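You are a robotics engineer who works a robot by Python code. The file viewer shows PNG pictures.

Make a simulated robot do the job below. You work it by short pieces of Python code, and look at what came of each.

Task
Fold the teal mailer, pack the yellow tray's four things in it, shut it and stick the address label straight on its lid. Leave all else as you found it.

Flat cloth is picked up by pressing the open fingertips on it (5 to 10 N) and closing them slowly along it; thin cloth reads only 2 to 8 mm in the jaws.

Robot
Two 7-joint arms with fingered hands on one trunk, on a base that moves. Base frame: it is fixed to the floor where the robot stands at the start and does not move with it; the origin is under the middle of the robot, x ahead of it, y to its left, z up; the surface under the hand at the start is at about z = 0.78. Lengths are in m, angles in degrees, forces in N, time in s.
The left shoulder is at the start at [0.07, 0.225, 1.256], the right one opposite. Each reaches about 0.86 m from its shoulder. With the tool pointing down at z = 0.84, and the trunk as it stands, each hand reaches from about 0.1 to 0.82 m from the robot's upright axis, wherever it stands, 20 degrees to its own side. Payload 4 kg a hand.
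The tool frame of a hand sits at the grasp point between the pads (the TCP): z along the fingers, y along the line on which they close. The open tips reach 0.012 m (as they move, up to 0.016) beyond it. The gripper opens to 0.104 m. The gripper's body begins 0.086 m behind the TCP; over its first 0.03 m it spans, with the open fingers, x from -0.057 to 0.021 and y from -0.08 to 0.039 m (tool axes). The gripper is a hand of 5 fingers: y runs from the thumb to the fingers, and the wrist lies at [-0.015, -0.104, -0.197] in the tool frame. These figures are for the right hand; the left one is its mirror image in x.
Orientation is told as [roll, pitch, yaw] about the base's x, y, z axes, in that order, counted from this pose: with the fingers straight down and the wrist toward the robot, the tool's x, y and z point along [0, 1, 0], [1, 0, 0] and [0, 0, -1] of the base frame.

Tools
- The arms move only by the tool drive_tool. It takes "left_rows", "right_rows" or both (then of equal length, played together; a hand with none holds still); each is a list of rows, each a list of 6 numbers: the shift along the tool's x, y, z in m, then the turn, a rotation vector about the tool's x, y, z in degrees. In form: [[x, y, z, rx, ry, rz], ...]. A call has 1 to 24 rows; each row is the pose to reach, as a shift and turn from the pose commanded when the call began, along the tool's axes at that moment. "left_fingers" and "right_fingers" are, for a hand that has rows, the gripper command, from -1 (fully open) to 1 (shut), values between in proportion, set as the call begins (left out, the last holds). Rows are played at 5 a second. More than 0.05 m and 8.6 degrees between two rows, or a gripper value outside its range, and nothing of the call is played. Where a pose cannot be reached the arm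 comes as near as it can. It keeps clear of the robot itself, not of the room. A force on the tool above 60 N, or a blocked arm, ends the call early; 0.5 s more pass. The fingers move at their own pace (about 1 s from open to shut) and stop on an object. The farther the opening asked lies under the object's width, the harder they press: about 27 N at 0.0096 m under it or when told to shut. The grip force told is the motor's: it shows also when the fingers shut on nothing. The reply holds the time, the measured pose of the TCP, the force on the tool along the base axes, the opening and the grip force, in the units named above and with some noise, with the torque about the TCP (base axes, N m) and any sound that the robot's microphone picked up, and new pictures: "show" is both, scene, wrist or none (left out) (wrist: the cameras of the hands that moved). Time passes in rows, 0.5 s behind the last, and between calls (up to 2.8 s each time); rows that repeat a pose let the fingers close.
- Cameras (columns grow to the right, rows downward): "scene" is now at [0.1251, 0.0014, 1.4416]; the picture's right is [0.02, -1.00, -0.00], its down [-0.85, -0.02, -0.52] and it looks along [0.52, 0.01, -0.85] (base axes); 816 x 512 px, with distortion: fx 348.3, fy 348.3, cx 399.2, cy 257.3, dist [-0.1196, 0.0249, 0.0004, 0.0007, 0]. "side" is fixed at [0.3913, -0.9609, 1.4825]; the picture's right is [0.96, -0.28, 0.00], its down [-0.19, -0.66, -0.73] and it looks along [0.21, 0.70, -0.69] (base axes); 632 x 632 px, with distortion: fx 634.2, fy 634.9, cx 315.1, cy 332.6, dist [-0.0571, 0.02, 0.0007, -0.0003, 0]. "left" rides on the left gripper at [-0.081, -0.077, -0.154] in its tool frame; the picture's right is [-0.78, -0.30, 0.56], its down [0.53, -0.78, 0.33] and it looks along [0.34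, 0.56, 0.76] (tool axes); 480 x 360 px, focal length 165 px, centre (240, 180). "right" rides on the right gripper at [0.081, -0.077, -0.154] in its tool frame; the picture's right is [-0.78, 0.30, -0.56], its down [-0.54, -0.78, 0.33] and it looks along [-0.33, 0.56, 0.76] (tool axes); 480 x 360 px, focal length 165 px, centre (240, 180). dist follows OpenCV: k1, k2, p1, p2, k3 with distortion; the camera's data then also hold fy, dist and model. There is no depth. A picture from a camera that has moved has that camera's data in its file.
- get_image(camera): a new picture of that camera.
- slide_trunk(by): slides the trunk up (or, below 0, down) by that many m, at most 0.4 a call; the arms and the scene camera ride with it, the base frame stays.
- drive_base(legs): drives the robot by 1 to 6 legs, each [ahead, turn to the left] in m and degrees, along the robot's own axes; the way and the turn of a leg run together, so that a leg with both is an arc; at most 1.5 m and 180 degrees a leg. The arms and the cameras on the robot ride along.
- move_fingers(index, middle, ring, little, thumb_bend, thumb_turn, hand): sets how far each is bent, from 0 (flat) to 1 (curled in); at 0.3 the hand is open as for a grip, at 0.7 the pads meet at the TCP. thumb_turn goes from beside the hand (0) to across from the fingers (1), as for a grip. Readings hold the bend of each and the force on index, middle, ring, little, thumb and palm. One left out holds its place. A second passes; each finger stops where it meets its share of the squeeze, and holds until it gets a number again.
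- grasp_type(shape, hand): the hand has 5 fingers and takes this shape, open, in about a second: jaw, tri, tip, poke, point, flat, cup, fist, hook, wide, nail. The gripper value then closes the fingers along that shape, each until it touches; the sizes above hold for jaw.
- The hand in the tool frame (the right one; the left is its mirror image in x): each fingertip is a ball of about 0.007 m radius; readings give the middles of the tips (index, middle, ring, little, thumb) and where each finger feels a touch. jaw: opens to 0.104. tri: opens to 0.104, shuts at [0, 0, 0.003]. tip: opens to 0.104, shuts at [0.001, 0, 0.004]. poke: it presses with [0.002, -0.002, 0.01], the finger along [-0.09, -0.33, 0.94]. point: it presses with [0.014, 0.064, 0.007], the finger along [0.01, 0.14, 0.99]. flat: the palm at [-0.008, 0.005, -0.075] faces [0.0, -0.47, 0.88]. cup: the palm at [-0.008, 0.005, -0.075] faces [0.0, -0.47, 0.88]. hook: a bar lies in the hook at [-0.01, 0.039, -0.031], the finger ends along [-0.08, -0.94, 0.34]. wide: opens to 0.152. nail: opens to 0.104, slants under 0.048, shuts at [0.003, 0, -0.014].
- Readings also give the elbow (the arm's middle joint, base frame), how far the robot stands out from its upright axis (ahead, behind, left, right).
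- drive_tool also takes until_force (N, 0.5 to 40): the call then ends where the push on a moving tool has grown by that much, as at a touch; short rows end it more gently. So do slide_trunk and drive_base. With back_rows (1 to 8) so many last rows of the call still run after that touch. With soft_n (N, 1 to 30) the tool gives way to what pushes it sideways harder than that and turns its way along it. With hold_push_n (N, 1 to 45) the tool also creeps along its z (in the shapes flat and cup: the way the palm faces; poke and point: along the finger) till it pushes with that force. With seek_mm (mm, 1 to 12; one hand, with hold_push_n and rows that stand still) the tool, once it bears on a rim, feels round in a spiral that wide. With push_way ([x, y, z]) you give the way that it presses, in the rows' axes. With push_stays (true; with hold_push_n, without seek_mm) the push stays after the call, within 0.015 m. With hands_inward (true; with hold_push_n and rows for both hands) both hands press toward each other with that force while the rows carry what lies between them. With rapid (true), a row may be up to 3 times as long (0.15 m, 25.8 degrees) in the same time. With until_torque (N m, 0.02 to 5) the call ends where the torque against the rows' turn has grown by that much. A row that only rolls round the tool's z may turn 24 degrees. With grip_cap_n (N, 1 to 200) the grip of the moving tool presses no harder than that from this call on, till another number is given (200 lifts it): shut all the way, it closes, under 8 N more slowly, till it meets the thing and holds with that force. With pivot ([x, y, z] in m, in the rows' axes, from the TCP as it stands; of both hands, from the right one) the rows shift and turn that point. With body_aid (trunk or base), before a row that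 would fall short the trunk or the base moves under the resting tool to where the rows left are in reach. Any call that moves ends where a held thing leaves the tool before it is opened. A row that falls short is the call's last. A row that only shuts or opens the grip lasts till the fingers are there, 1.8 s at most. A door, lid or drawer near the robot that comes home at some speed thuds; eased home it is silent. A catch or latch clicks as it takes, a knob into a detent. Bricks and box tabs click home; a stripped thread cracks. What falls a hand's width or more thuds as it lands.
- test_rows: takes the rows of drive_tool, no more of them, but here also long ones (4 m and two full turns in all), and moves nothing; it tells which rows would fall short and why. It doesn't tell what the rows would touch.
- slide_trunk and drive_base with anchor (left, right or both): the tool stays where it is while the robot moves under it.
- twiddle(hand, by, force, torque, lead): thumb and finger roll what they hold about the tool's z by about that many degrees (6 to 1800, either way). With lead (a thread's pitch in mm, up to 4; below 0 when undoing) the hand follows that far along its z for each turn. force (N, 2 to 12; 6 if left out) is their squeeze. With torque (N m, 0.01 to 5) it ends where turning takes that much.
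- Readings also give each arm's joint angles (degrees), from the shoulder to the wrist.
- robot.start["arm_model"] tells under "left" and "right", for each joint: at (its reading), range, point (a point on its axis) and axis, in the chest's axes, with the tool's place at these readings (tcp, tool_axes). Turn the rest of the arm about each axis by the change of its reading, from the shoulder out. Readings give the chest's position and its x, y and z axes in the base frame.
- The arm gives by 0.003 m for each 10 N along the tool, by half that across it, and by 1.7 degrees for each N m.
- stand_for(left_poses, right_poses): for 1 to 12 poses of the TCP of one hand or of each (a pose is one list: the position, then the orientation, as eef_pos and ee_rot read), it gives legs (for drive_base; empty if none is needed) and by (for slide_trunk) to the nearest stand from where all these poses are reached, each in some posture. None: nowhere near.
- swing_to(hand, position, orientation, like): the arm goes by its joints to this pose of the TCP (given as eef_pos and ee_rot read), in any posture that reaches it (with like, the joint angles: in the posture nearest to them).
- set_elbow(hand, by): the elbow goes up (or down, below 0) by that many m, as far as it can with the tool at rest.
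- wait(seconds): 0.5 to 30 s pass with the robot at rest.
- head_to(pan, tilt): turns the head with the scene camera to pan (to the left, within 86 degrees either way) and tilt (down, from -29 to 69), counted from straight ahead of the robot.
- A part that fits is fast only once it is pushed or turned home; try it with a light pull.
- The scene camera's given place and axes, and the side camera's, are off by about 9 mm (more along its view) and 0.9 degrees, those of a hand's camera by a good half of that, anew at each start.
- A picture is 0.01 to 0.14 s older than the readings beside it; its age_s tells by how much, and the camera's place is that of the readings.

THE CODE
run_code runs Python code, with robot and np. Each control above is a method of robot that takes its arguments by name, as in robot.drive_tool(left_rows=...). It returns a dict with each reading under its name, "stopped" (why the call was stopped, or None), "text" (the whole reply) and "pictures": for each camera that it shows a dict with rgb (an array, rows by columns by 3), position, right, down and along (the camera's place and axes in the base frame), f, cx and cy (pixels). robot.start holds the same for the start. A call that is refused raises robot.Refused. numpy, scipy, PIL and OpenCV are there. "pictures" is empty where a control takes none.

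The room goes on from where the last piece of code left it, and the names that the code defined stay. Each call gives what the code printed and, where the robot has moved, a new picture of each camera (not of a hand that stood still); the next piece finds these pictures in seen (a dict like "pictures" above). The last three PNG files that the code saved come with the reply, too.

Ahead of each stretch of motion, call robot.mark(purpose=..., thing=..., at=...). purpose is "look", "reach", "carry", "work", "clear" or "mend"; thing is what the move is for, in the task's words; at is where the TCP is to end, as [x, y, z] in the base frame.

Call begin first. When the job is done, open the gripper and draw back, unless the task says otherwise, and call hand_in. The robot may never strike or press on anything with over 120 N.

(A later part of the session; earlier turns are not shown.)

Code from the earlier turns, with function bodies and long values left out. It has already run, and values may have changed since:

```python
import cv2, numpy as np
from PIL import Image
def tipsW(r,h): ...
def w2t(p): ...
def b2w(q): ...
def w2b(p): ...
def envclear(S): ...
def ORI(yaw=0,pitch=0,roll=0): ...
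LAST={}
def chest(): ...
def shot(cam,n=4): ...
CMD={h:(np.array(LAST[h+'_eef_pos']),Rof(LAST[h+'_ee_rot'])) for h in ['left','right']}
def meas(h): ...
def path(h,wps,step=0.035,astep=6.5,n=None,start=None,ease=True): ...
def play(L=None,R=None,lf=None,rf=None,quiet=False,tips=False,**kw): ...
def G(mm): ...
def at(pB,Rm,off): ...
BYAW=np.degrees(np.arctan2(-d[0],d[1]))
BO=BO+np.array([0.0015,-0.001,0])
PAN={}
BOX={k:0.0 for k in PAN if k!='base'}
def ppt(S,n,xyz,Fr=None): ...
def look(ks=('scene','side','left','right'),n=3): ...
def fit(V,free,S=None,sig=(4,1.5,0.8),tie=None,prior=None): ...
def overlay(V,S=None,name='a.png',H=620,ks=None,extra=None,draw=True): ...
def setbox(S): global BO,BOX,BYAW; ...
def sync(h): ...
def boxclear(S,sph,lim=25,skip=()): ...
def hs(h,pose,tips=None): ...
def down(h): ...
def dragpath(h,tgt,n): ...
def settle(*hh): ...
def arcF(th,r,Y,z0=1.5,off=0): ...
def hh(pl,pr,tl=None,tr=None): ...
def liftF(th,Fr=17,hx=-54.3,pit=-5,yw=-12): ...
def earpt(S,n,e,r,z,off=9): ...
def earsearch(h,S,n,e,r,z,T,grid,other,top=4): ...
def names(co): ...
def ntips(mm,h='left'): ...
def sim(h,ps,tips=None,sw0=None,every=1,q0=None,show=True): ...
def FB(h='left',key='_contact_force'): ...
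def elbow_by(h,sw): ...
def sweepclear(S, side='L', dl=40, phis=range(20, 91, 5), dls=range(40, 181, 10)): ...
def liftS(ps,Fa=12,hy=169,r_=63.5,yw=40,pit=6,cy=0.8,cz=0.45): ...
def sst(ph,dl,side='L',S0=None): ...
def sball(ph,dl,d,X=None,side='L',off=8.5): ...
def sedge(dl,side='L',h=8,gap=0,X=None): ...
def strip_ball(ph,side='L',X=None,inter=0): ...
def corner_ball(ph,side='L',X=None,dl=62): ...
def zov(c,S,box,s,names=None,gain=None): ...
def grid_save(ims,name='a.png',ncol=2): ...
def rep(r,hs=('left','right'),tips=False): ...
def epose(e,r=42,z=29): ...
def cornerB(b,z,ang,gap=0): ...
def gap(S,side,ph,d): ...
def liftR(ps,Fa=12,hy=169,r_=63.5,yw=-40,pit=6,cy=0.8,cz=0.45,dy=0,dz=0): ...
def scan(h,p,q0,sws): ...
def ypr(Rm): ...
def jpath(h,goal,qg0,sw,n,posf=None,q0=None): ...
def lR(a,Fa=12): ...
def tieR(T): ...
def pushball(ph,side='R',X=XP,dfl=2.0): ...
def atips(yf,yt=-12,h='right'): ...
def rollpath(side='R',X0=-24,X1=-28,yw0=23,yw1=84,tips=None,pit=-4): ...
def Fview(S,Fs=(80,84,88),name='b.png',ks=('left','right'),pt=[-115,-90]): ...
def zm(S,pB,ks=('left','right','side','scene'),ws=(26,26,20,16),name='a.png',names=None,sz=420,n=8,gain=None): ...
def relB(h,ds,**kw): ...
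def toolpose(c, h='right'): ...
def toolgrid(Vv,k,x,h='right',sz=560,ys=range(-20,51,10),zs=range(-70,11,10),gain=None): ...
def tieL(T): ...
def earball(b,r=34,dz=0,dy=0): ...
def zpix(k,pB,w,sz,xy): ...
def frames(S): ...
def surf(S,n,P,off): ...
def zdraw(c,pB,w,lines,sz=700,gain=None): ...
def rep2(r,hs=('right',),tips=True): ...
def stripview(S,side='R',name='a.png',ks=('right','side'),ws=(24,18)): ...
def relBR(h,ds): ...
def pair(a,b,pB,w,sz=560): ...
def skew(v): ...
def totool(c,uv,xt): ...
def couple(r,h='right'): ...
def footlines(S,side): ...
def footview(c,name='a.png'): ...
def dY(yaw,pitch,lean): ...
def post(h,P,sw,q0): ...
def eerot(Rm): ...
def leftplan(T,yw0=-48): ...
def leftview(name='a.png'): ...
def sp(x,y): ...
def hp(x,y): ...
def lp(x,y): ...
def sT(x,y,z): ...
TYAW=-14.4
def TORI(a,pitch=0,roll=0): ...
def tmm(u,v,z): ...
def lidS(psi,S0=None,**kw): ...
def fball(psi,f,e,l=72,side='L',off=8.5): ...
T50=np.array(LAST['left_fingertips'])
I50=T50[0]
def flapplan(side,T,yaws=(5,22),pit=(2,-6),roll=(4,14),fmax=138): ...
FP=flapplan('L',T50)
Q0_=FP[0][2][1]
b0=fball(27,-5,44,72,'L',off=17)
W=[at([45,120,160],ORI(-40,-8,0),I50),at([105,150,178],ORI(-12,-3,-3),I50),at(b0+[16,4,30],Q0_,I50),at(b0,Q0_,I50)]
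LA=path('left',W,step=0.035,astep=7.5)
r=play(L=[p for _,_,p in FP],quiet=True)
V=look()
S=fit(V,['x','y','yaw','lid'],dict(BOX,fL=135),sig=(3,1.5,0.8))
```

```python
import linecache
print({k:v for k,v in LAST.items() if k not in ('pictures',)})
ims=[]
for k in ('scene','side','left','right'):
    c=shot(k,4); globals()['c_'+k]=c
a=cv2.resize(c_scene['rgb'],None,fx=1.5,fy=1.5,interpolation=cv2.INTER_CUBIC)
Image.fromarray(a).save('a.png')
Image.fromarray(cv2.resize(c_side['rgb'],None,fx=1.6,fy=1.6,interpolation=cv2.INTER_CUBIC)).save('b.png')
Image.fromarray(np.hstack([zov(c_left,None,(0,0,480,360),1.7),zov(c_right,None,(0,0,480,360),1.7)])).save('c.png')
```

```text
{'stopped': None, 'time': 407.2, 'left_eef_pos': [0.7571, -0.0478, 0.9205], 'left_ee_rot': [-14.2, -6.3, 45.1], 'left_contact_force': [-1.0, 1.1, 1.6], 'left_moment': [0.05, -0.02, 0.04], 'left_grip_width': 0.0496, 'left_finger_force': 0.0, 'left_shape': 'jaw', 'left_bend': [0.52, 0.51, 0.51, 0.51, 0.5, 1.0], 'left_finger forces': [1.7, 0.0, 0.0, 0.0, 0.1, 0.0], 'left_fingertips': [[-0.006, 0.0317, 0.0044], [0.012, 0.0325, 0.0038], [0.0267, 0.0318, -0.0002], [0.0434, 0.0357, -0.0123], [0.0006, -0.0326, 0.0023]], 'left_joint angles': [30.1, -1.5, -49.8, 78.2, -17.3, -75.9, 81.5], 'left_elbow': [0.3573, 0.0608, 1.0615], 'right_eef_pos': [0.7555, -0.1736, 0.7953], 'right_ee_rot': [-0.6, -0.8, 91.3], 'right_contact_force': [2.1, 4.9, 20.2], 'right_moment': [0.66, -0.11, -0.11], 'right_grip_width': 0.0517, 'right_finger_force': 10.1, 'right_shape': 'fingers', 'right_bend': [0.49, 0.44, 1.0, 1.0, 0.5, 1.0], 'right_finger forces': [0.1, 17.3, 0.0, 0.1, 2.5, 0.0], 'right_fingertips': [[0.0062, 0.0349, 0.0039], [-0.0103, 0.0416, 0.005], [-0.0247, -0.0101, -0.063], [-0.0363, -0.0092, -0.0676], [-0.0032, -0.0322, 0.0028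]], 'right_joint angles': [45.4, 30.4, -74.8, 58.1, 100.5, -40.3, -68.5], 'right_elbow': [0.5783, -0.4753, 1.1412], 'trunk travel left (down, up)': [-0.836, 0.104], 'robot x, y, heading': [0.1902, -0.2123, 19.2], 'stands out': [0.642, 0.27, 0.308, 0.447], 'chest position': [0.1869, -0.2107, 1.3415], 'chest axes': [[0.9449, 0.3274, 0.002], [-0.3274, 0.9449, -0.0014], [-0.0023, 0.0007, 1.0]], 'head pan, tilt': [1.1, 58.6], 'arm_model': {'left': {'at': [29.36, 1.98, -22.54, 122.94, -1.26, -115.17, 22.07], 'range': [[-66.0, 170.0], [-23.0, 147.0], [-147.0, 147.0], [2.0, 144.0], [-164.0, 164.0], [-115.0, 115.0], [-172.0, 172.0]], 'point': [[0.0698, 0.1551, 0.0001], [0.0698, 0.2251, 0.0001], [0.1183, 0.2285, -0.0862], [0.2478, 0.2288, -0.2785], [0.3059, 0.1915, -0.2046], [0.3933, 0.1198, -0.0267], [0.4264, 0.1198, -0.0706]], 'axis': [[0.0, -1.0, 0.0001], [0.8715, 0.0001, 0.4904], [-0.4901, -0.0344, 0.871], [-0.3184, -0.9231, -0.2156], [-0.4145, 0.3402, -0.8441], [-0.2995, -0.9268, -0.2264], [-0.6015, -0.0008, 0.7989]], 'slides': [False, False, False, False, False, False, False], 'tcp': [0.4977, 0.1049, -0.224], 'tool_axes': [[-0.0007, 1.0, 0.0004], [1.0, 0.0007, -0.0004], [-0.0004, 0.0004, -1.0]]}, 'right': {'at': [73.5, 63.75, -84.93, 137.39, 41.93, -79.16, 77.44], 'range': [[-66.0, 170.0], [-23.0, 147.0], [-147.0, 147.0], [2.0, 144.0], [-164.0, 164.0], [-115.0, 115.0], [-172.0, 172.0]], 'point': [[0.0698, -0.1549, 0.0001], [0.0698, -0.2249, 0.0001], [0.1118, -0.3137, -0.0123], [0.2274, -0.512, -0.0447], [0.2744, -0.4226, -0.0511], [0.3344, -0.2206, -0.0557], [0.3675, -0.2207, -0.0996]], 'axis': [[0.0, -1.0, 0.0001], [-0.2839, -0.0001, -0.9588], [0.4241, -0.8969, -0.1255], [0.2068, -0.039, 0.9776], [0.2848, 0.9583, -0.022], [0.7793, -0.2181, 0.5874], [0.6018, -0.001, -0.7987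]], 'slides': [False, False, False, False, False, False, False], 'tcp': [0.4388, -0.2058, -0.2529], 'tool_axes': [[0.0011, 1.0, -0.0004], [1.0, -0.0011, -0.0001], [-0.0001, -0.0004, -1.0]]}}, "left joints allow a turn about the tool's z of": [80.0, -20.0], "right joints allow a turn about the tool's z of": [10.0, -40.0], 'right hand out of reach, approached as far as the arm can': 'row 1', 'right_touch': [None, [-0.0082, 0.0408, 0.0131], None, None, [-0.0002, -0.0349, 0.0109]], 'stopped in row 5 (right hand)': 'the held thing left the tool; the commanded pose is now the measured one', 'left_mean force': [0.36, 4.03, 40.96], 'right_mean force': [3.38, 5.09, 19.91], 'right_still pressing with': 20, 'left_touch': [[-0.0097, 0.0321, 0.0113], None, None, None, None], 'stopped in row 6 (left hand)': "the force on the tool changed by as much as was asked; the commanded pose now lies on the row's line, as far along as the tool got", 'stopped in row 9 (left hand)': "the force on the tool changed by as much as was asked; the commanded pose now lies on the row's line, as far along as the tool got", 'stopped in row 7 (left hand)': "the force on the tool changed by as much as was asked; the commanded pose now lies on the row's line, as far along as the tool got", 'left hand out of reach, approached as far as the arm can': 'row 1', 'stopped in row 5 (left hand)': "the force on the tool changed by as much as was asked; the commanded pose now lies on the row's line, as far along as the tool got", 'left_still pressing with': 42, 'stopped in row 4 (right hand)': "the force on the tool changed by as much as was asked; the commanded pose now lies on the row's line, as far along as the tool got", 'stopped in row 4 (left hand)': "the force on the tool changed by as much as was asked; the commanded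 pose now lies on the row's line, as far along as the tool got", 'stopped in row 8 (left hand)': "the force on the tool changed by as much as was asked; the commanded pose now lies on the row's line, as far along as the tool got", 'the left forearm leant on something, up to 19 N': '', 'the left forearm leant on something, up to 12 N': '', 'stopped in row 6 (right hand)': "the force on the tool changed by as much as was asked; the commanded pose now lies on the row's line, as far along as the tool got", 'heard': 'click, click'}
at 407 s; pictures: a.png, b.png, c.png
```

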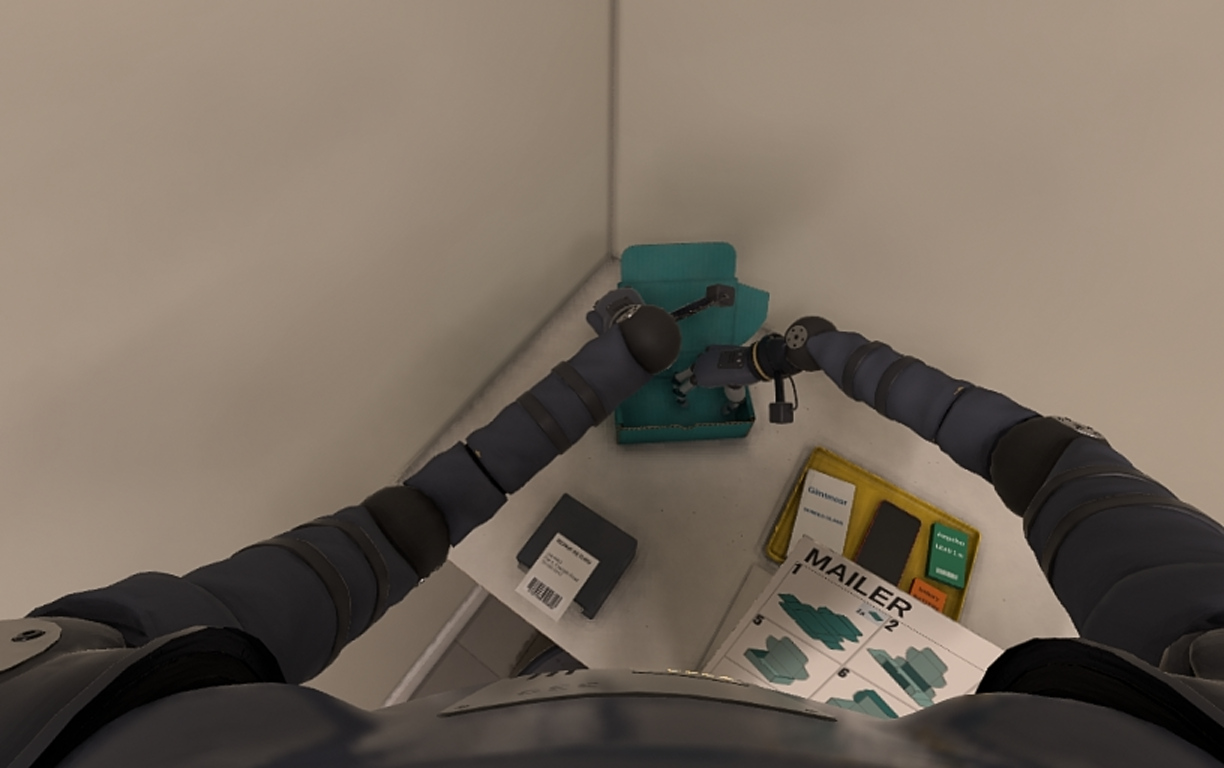

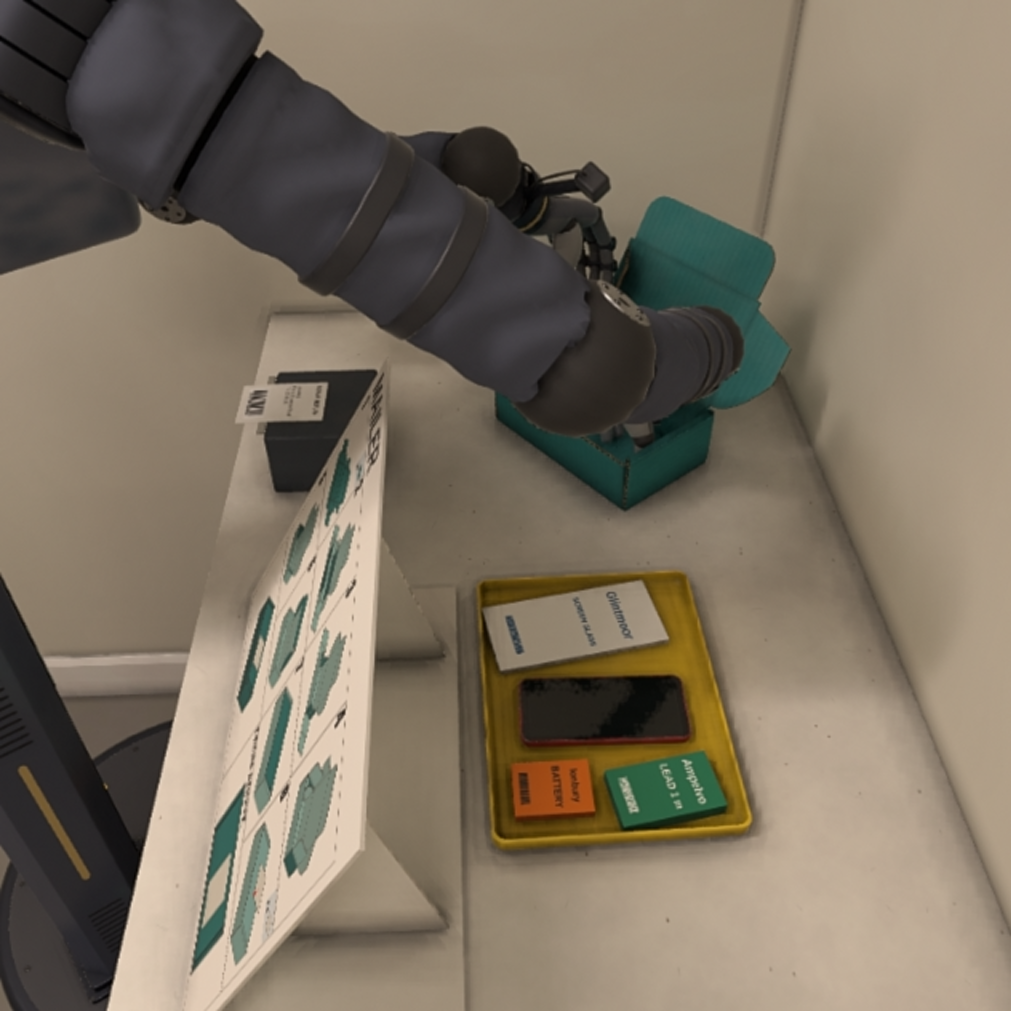

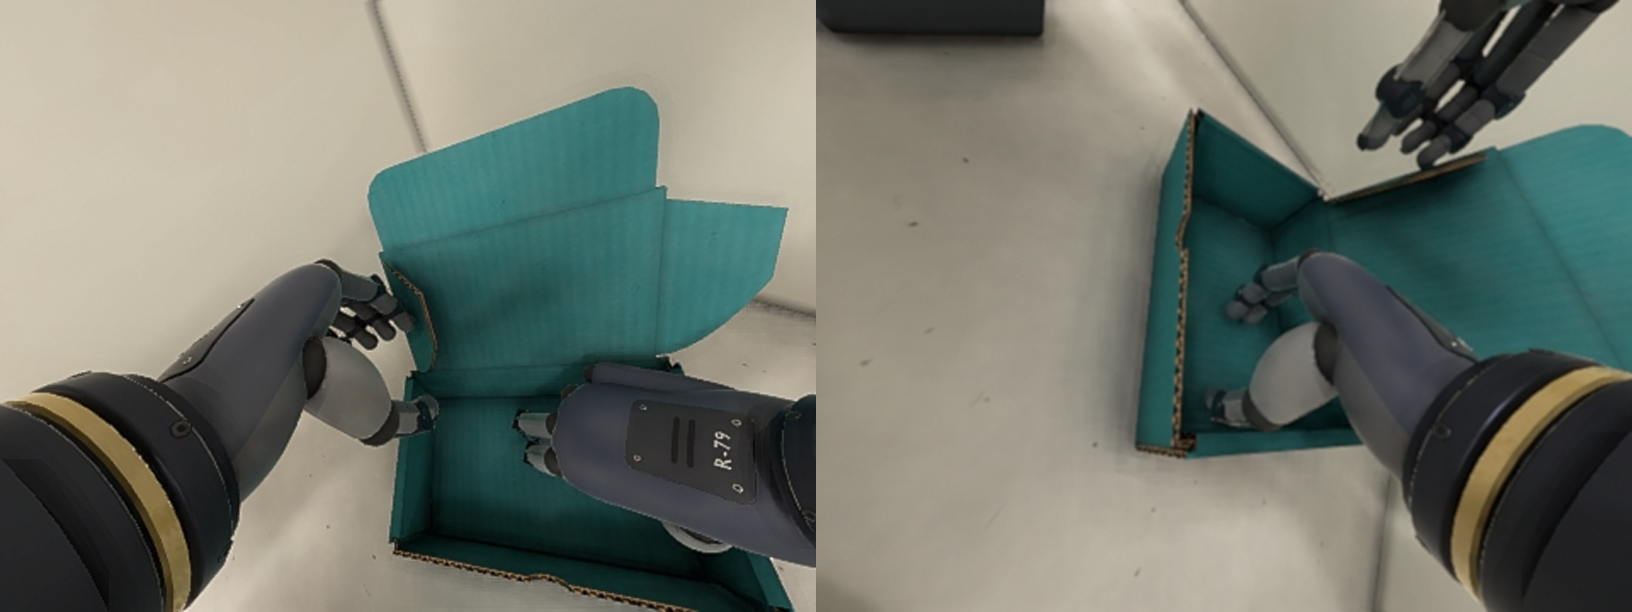

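```python
V=look()
S=fit(V,['x','y','yaw','lid','fL','fR','tuck'],dict(BOX,fL=130))
overlay(V,S)
print('box in table',np.round(w2t(BO)*1000),TYAW,BYAW)
print('tips',np.round(w2b(tipsW(LAST,'left')),1))
TW=np.array([[-6,84,-14],[11,84,-13],[28,85,-17],[43,80,-35],[0,-84,-14]])/1000.
cp_,Rc_=chest()
for yaw in (0,5):
  for roll in (-35,-45,-55):
    Rm=ORI(yaw,0,roll)
    for back in (0,60):
        P=at((-2,86,44),Rm,(0,0,-0.008+back/1000))
        o=[post('left',P,sw,LAST['left_joint angles']) for sw in (15,25,40)]
        print(yaw,roll,back,np.round(w2b(P[0])),[(np.round(q).astype(int).tolist(),round(e,3),min(a.items(),key=lambda x:x[1])) for q,e,s,a in o[1:2]],{k:int(v*1000) for k,v in envclear(hs('left',P,TW)).items()},boxclear(dict(S,fL=88),hs('left',P,TW),15))
```

```text
fit {'x': 745.6, 'y': -127.3, 'yaw': 23.2, 'lid': -27.6, 'fL': 132.9, 'fR': -2.1, 'tuck': -0.4} sd [  0.1   0.1   0.    0.1 100.    0.4   0.4] rms 0.061
box in table [ 404. -287.  780.] -14.4 23.222094874770676
tips [[ 74.4  73.7 141.2]
 [ 69.   90.5 137.5]
 [ 62.6 104.3 137.7]
 [ 58.3 123.3 145.7]
 [ 12.5  56.3 134.6]]
0 -35 0 [-2. 81. 37.] [([17, 9, -40, 74, 15, -33, 53], np.float64(0.0), ('disp', 90))] {'wall': 123, 'back': 210, 'board': 248, 'disp': 85} {'F': (-9, 'thumb'), 'B': (3, 'idx'), 'lid': (-2, 'idx'), 'eBL': (5, 'idx'), 'eFL': (-9, 'thumb'), 'oL': (-6, 'thumb'), 'sL': (-6, 'thumb'), 'iL': (-1, 'thumb'), 'fL': (-2, 'idx')}
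0 -35 60 [ -2. 116.  87.] [([14, 13, -34, 87, 20, -42, 48], np.float64(0.0), ('wall', 118))] {'wall': 96, 'back': 231, 'board': 267, 'disp': 95} {}
0 -45 0 [-2. 80. 38.] [([15, 10, -37, 70, 34, -23, 39], np.float64(0.0), ('disp', 77))] {'wall': 123, 'back': 211, 'board': 268, 'disp': 73} {'F': (-8, 'thumb'), 'B': (2, 'idx'), 'lid': (2, 'idx'), 'eBL': (3, 'idx'), 'eFL': (-8, 'thumb'), 'oL': (-5, 'thumb'), 'sL': (-4, 'thumb'), 'iL': (1, 'thumb'), 'fL': (2, 'idx')}
0 -45 60 [ -2. 123.  81.] [([11, 14, -30, 83, 37, -33, 36], np.float64(0.0), ('wall', 93))] {'wall': 90, 'back': 237, 'board': 295, 'disp': 88} {}
0 -55 0 [-2. 79. 39.] [([15, 9, -35, 65, 69, -18, 9], np.float64(0.0), ('disp', 68))] {'wall': 111, 'back': 212, 'board': 288, 'disp': 65} {'F': (-6, 'thumb'), 'B': (2, 'idx'), 'lid': (5, 'idx'), 'eBL': (2, 'idx'), 'eFL': (-6, 'thumb'), 'oL': (-4, 'thumb'), 'sL': (0, 'thumb'), 'iL': (3, 'thumb'), 'fL': (5, 'idx')}
0 -55 60 [ -2. 129.  74.] [([10, 14, -27, 76, 63, -27, 14], np.float64(0.0), ('wall', 73))] {'wall': 72, 'back': 242, 'board': 303, 'disp': 83} {}
5 -35 0 [-2. 81. 37.] [([16, 9, -42, 75, 6, -34, 65], np.float64(0.0), ('disp', 84))] {'wall': 121, 'back': 215, 'board': 242, 'disp': 79} {'F': (-10, 'thumb'), 'B': (2, 'idx'), 'lid': (3, 'idx'), 'eBL': (3, 'idx'), 'eFL': (-4, 'thumb'), 'oL': (-7, 'thumb'), 'sL': (-7, 'thumb'), 'iL': (-5, 'thumb'), 'fL': (3, 'idx')}
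5 -35 60 [ -5. 116.  87.] [([13, 13, -36, 88, 11, -43, 59], np.float64(0.0), ('wall', 126))] {'wall': 95, 'back': 238, 'board': 259, 'disp': 97} {}
5 -45 0 [-2. 80. 38.] [([15, 10, -39, 72, 18, -23, 58], np.float64(0.0), ('disp', 68))] {'wall': 122, 'back': 216, 'board': 259, 'disp': 64} {'F': (-10, 'thumb'), 'B': (2, 'idx'), 'lid': (7, 'idx'), 'eBL': (3, 'idx'), 'eFL': (-7, 'thumb'), 'oL': (-9, 'thumb'), 'sL': (-9, 'thumb'), 'iL': (-2, 'thumb'), 'fL': (7, 'idx')}
5 -45 60 [ -5. 123.  81.] [([10, 14, -32, 85, 25, -31, 50], np.float64(0.0), ('wall', 111))] {'wall': 90, 'back': 244, 'board': 284, 'disp': 89} {}
5 -55 0 [-1. 79. 39.] [([14, 10, -37, 67, 50, -13, 31], np.float64(0.0), ('disp', 55))] {'wall': 124, 'back': 217, 'board': 278, 'disp': 53} {'F': (-9, 'thumb'), 'B': (4, 'idx'), 'lid': (10, 'idx'), 'eBL': (4, 'idx'), 'eFL': (-9, 'thumb'), 'oL': (-5, 'thumb'), 'sL': (-4, 'thumb'), 'iL': (0, 'thumb'), 'fL': (10, 'idx')}
5 -55 60 [ -6. 128.  74.] [([8, 14, -29, 80, 51, -22, 29], np.float64(0.0), ('wall', 91))] {'wall': 88, 'back': 250, 'board': 296, 'disp': 84} {}
at 407 s; pictures: a.png
```

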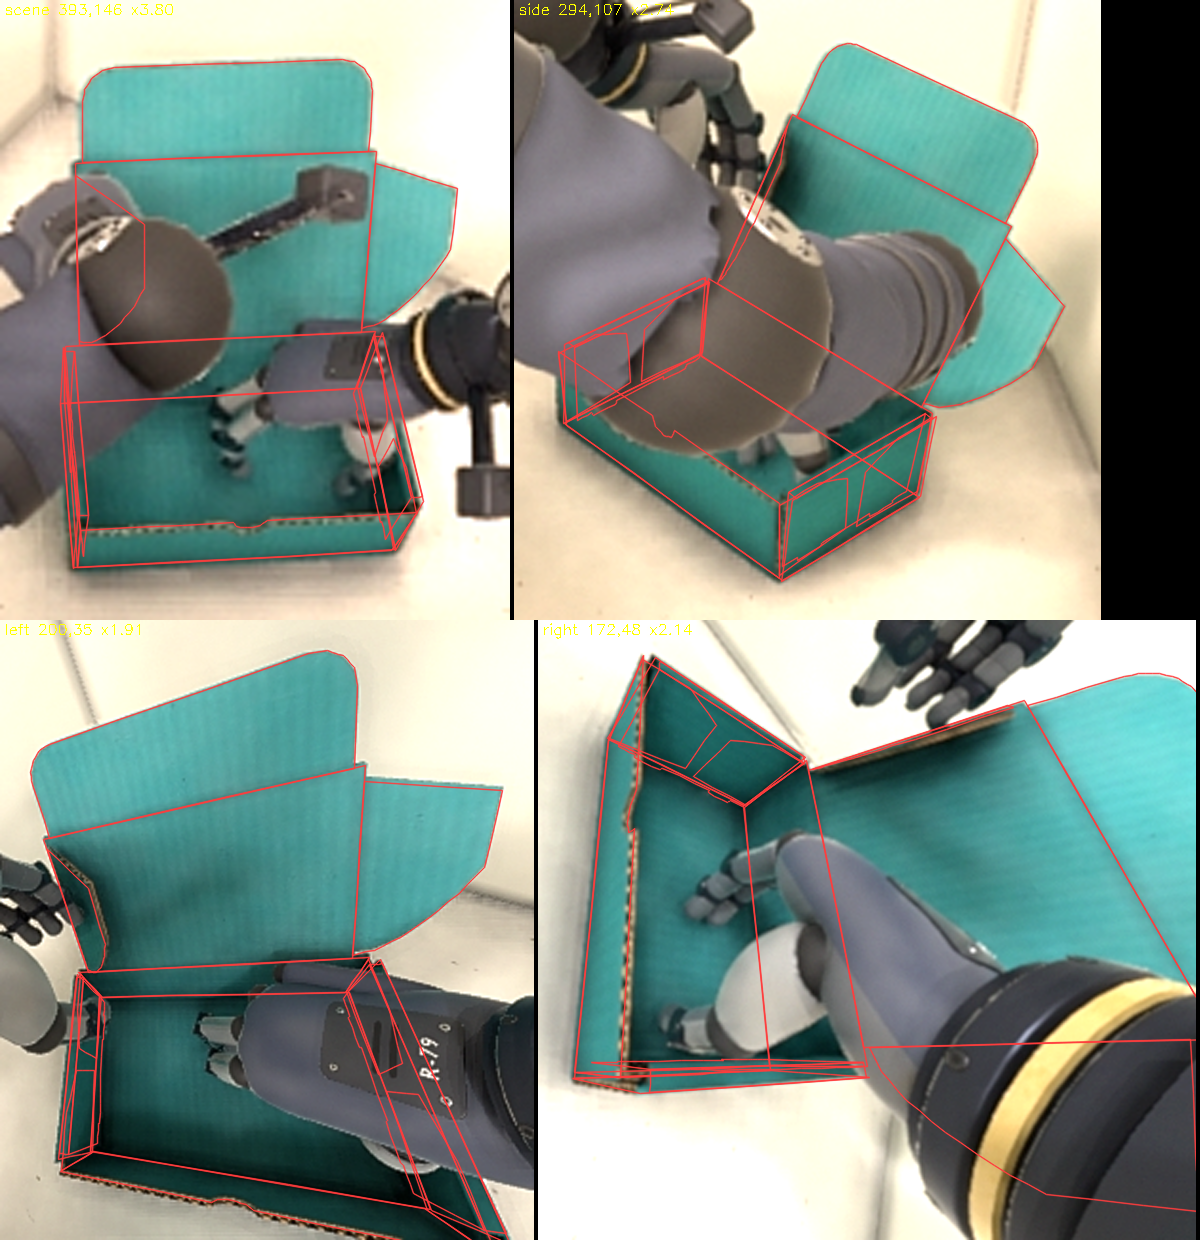

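```python
setbox(dict(S,fL=131))
T=np.array(LAST['left_fingertips'])
wp=[at(fball(27,105,38,72,'L'),ORI(18,-4,-16),T[0]), at(fball(27,72,50,70,'L',11),ORI(12,-2,-22),T[0])]
print([np.round(w2b(p),1) for p,_ in wp], fball(27,105,38,72,'L'), fball(27,72,50,70,'L',11))
P=path('left',wp,step=0.014)
o=sim('left',P,every=2)
robot.mark(purpose='clear',thing='left lid flap of the teal mailer',at=list(map(float,P[-1][0])))
r=play(L=P,tips=True)
V=look()
S=fit(V,['x','y','yaw','lid','fL'],dict(BOX,fL=90))
zm(S,(60,91,135),ks=('left','right','side','scene'),ws=(60,60,45,36))
```

```text
[array([ 29.4,  86.2, 146.6]), array([ 23.7, 117.4, 147.6])] [ 61.8323494   89.37524581 146.27267938] [ 56.24792458 116.9124714  146.87343347]
   0 [ 34.  75. 144.] e0.000 q [29, 1, -49, 82, -15, -76, 79] sw25 arm ('wall', 145) hand ('wall', 137)
   2 [ 26.  97. 147.] e0.000 q [27, 7, -47, 89, -8, -72, 75] sw27 arm ('wall', 122) hand ('wall', 120)
   4 [ 24. 117. 148.] e0.000 q [25, 12, -45, 93, 0, -67, 71] sw30 arm ('wall', 100) hand ('wall', 101)
t 408.7 stopped None
  left B [ 27.1 116.5 146.7] rot [-22.2, -2.3, 34.9] FB [-0.47  0.42  0.5 ] w 0.0502 ff [0.3, 0.0, 0.0, 0.0, 0.0, 0.1] q [24.7, 11.9, -44.1, 92.3, -0.2, -65.7, 70.6] sw 30 ('wall', 102)
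    tips B [[60.0, 115.8, 146.7], [57.3, 132.6, 140.0], [53.6, 147.3, 138.1], [53.2, 167.6, 143.1], [-4.6, 109.6, 143.0]]
fit {'x': 745.4, 'y': -127.4, 'yaw': 23.3, 'lid': -24.7, 'fL': 72.2} sd [0.1 0.1 0.1 0.1 0.9] rms 0.058
at 409 s; pictures: scene, left, side, a.png
```

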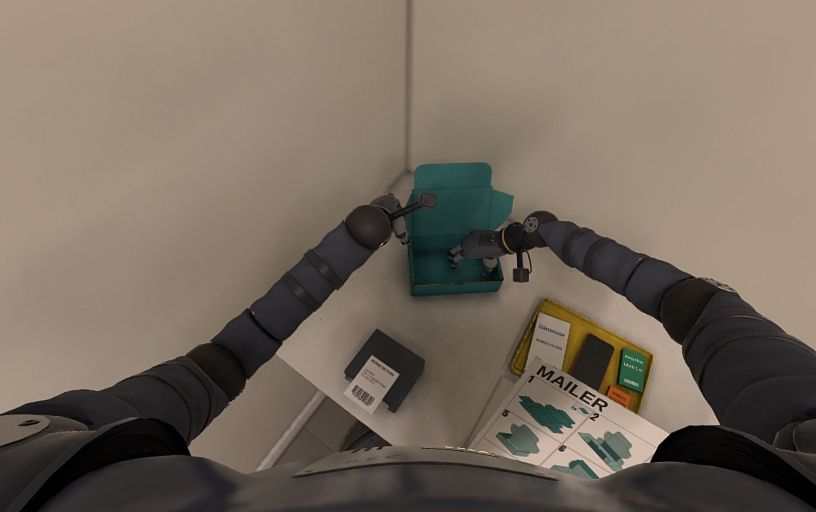

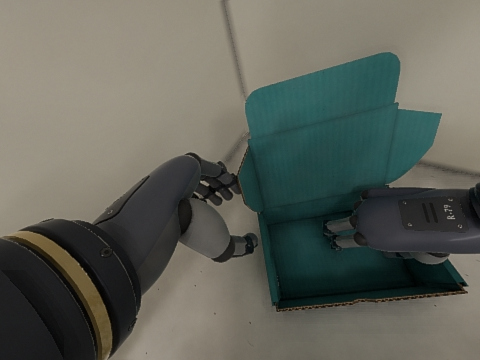

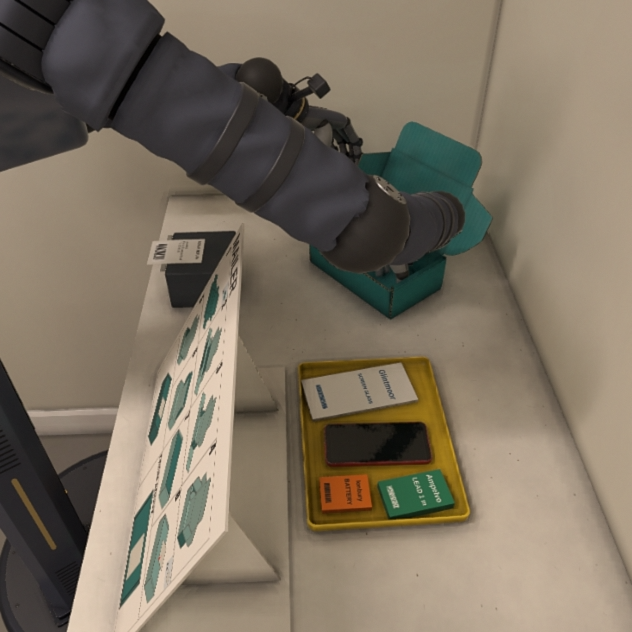

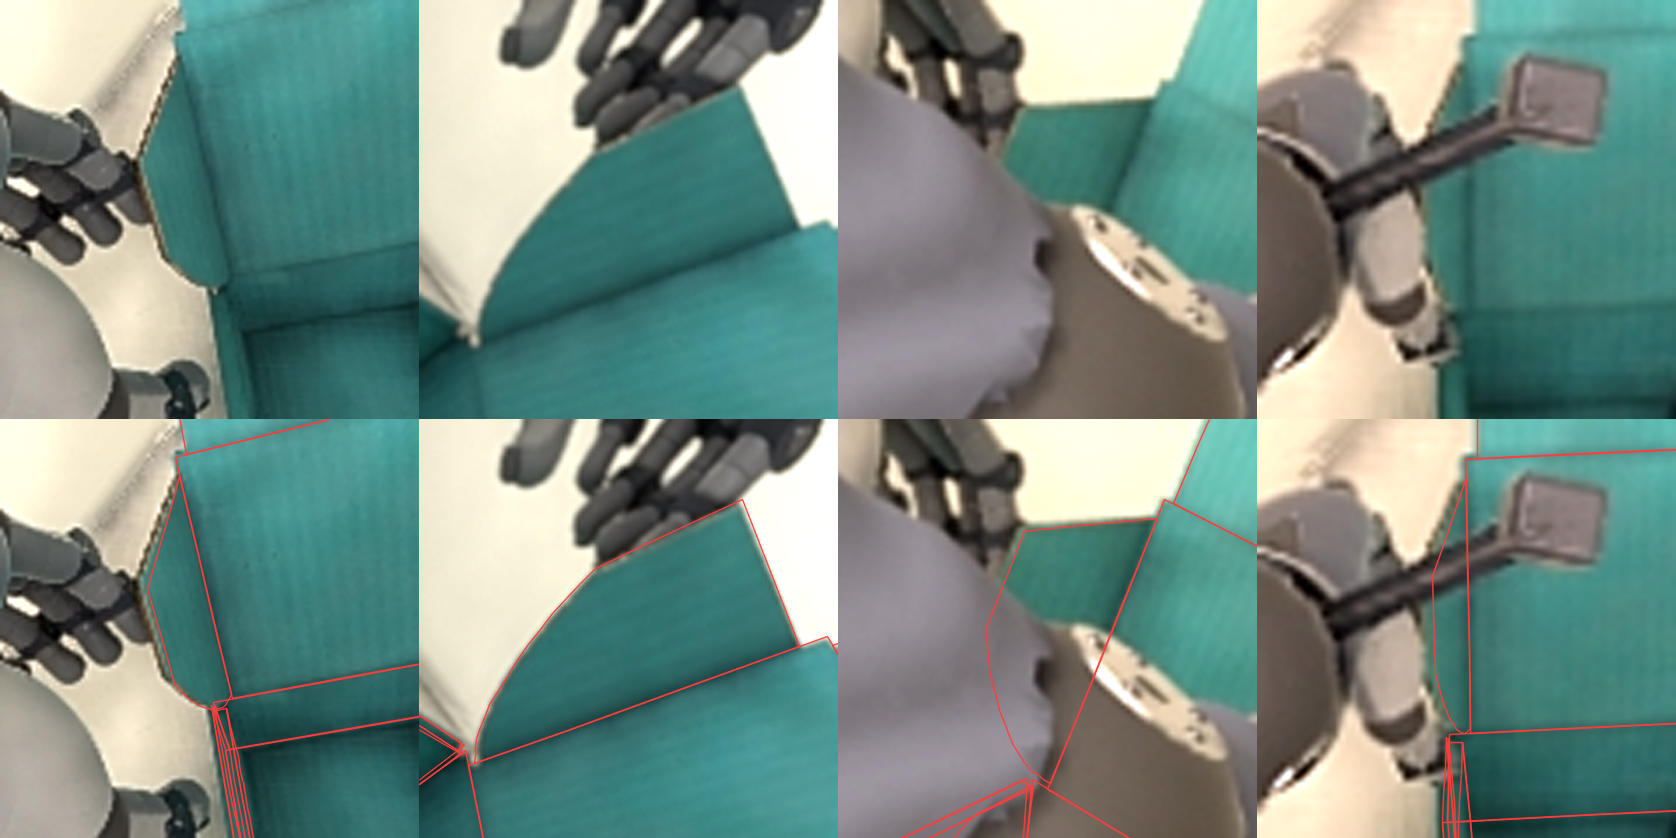

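```python
setbox(dict(S,fL=70))
T=np.array(LAST['left_fingertips'])
wp=[]
for f,psi,e,o in ((90,24,42,(16,-3,-18)),(115,25,36,(19,-5,-16)),(140,28,33,(21,-7,-13)),(165,32,33,(20,-9,-10))):
    P=at(fball(psi,f,e,72,'L'),ORI(*o),T[0]); wp.append(P)
    print(f,np.round(w2b(P[0]),1),np.round(fball(psi,f,e,72,'L'),1),boxclear(lidS(psi,fL=f),hs('left',P),14),hh(P,meas('right')))
P=path('left',wp,step=0.011)
o=sim('left',P,every=3)
```

```text
90 [ 21.9  97.6 147.5] [ 54.7  99.5 147.3] {'fL': (0, 'idxtip')} (94, 'thtip', 'idx')
115 [ 28.8  79.8 144.3] [ 61.4  83.5 145. ] {'fL': (0, 'idxtip')} (76, 'thtip', 'idx')
140 [ 40.7  66.3 139.6] [ 73.1  71.2 141. ] {'fL': (1, 'idxtip')} (63, 'thtip', 'idx')
165 [ 55.3  56.8 132.2] [ 87.8  61.3 134.4] {'lid': (9, 'idxtip'), 'fL': (0, 'idxtip')} (56, 'thtip', 'mid')
   0 [ 22. 110. 148.] e0.000 q [25, 10, -45, 93, -3, -69, 72] sw28 arm ('wall', 111) hand ('wall', 110)
   3 [ 26.  85. 146.] e0.000 q [27, 3, -48, 87, -13, -75, 77] sw24 arm ('wall', 138) hand ('wall', 132)
   6 [ 44.  64. 138.] e0.000 q [31, -3, -50, 76, -19, -76, 80] sw24 arm ('wall', 159) hand ('wall', 143)
   8 [ 55.  57. 132.] e0.000 q [33, -5, -51, 70, -20, -75, 80] sw25 arm ('wall', 164) hand ('wall', 143)
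at 409 s; pictures: none, as the robot has not moved
```

```python
robot.mark(purpose='work',thing='left lid flap of the teal mailer',at=list(map(float,P[-1][0])))
r=play(L=P,tips=True)
V=look()
S=fit(V,['x','y','yaw','lid'],dict(BOX,fL=160,lid=-29))
ims=[]
for k,w in (('left',60),('right',70),('side',45)):
    ims.append(zdraw(V[k],(85,70,135),w,[(ppt(dict(S,fL=f),'fL',PAN['fL'][3]),col) for f,col in ((145,(0,128,255)),(155,(255,255,0)),(165,(255,0,0)))],sz=560))
Image.fromarray(np.vstack([i[:555,:1110] for i in ims[:2]])).save('a.png')
```

```text
t 410.8 stopped None
  left B [ 57.6  56.4 130.5] rot [-10.0, -9.1, 43.4] FB [-0.93  1.38  0.7 ] w 0.0504 ff [1.7, 0.0, 0.1, 0.0, 0.1, 0.1] q [35.6, -3.5, -55.7, 69.6, -16.8, -75.4, 84.1] sw 31 ('wall', 150)
    touch [[-0.0097, 0.0334, 0.0114], None, None, None, None]
    tips B [[90.1, 60.9, 132.8], [84.8, 78.2, 129.9], [78.7, 92.1, 131.1], [74.6, 110.4, 140.7], [27.7, 45.6, 123.0]]
fit {'x': 745.9, 'y': -127.3, 'yaw': 23.2, 'lid': -35.7} sd [0.2 0.1 0.  0.1] rms 0.071
at 411 s; pictures: scene, left, side, a.png
```

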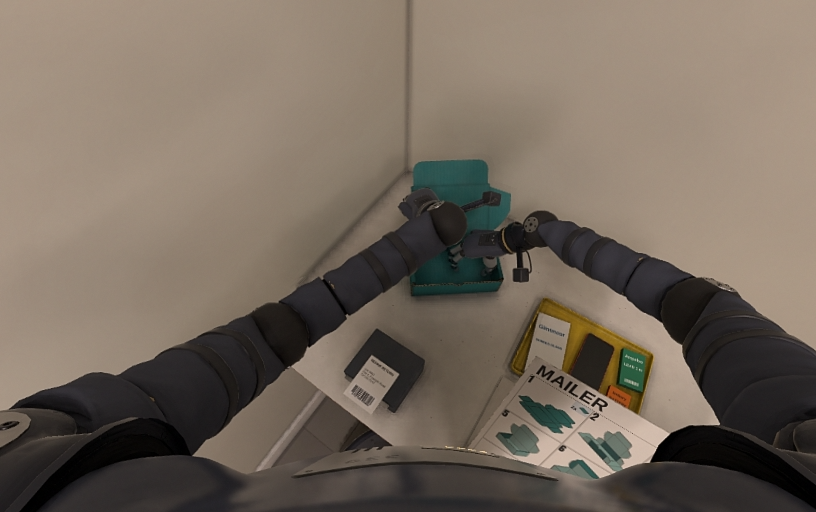

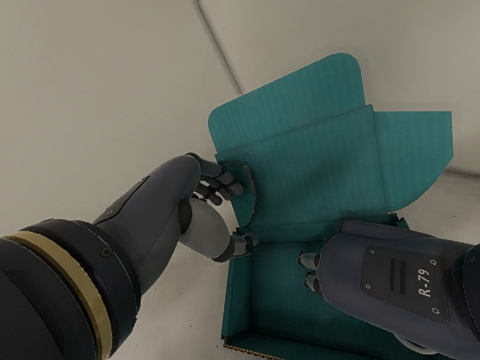

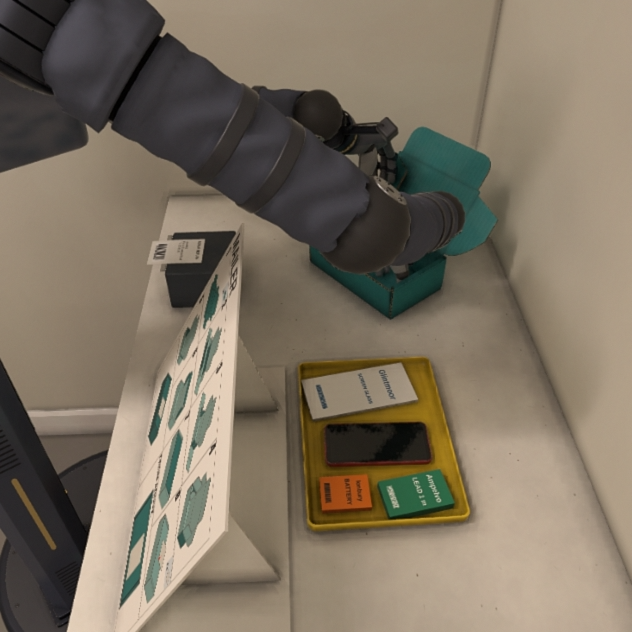

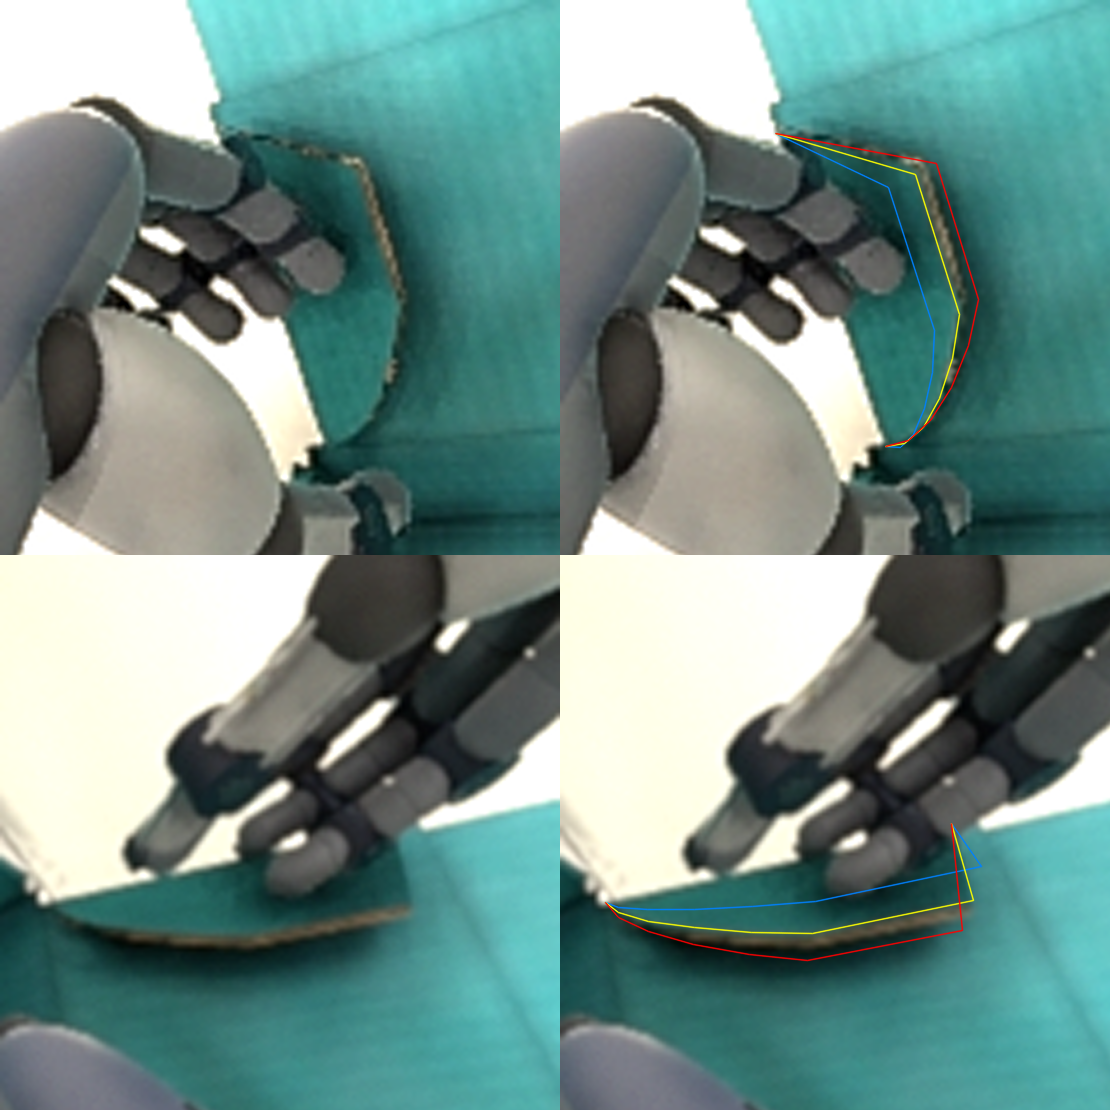

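```python
T=np.array(LAST['left_fingertips'])
WAITL=at((-2,86,44),ORI(0,0,-45),(0,0,0.068))
wp=[at(fball(28,125,40,72,'L',9),ORI(19,-6,-14),T[0]), at(fball(25,80,48,68,'L',12),ORI(12,-3,-24),T[0]),WAITL]
P=path('left',wp,step=0.018,astep=5)
o=sim('left',P,every=2)
for p in P[4:]: print(np.round(w2b(p[0])),boxclear(lidS(26,fL=85),hs('left',p),20))
robot.mark(purpose='clear',thing='left lid flap of the teal mailer',at=list(map(float,P[-1][0])))
r=play(L=P,tips=True)
V=look()
S=fit(V,['x','y','yaw','lid','fL'],dict(BOX,fL=90))
ims=[]
for k,w in (('scene',32),('right',70),('left',70)):
    ims.append(zdraw(V[k],(60,91,135),w,[(ppt(dict(S,fL=f),'fL',PAN['fL'][3]),col) for f,col in ((80,(0,128,255)),(90,(255,255,0)),(100,(255,0,0)))],sz=560))
Image.fromarray(np.vstack([i[:555,:1110] for i in ims[:2]])).save('a.png')
```

```text
0 [ 45.  62. 139.] e0.000 q [34, -1, -55, 76, -15, -77, 83] sw30 arm ('wall', 142) hand ('wall', 143)
   2 [ 29.  75. 145.] e0.000 q [31, 4, -53, 84, -12, -76, 81] sw30 arm ('wall', 127) hand ('wall', 139)
   4 [ 21. 105. 145.] e0.000 q [27, 12, -50, 93, -4, -68, 79] sw33 arm ('wall', 96) hand ('wall', 115)
   6 [ 12. 120. 140.] e0.000 q [24, 19, -48, 96, 5, -57, 76] sw37 arm ('wall', 74) hand ('wall', 99)
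   8 [  5. 129. 124.] e0.000 q [21, 24, -47, 94, 14, -44, 73] sw42 arm ('wall', 61) hand ('wall', 89)
   10 [ -0. 133. 103.] e0.000 q [21, 27, -50, 89, 23, -31, 69] sw47 arm ('wall', 49) hand ('wall', 83)
   11 [ -2. 134.  92.] e0.000 q [23, 28, -53, 86, 29, -25, 67] sw51 arm ('wall', 42) hand ('wall', 81)
[ 21. 105. 145.] {'fL': (2, 'idxtip')}
[ 17. 114. 144.] {'fL': (10, 'idxtip')}
[ 12. 120. 140.] {'fL': (14, 'idxtip')}
[  8. 125. 133.] {'fL': (18, 'idxtip')}
[  5. 129. 124.] {}
[  2. 131. 113.] {}
[ -0. 133. 103.] {}
[ -2. 134.  92.] {}
t 413.6 stopped None
  left B [  2.2 133.   90.9] rot [-44.8, -0.2, 23.1] FB [ 0.59 -0.15  0.4 ] w 0.0507 ff [0.0, 0.0, 0.0, 0.1, 0.0, 0.0] q [25.1, 28.9, -56.1, 84.5, 27.4, -23.1, 70.6] sw 55 ('wall', 36)
    tips B [[35.3, 126.0, 92.5], [34.8, 138.8, 79.9], [34.1, 152.0, 72.3], [38.1, 172.4, 69.2], [-30.4, 131.9, 88.7]]
fit {'x': 744.8, 'y': -127.6, 'yaw': 23.3, 'lid': -25.8, 'fL': 84.0} sd [0.1 0.1 0.1 0.1 0.5] rms 0.059
at 414 s; pictures: scene, left, side, a.png
```

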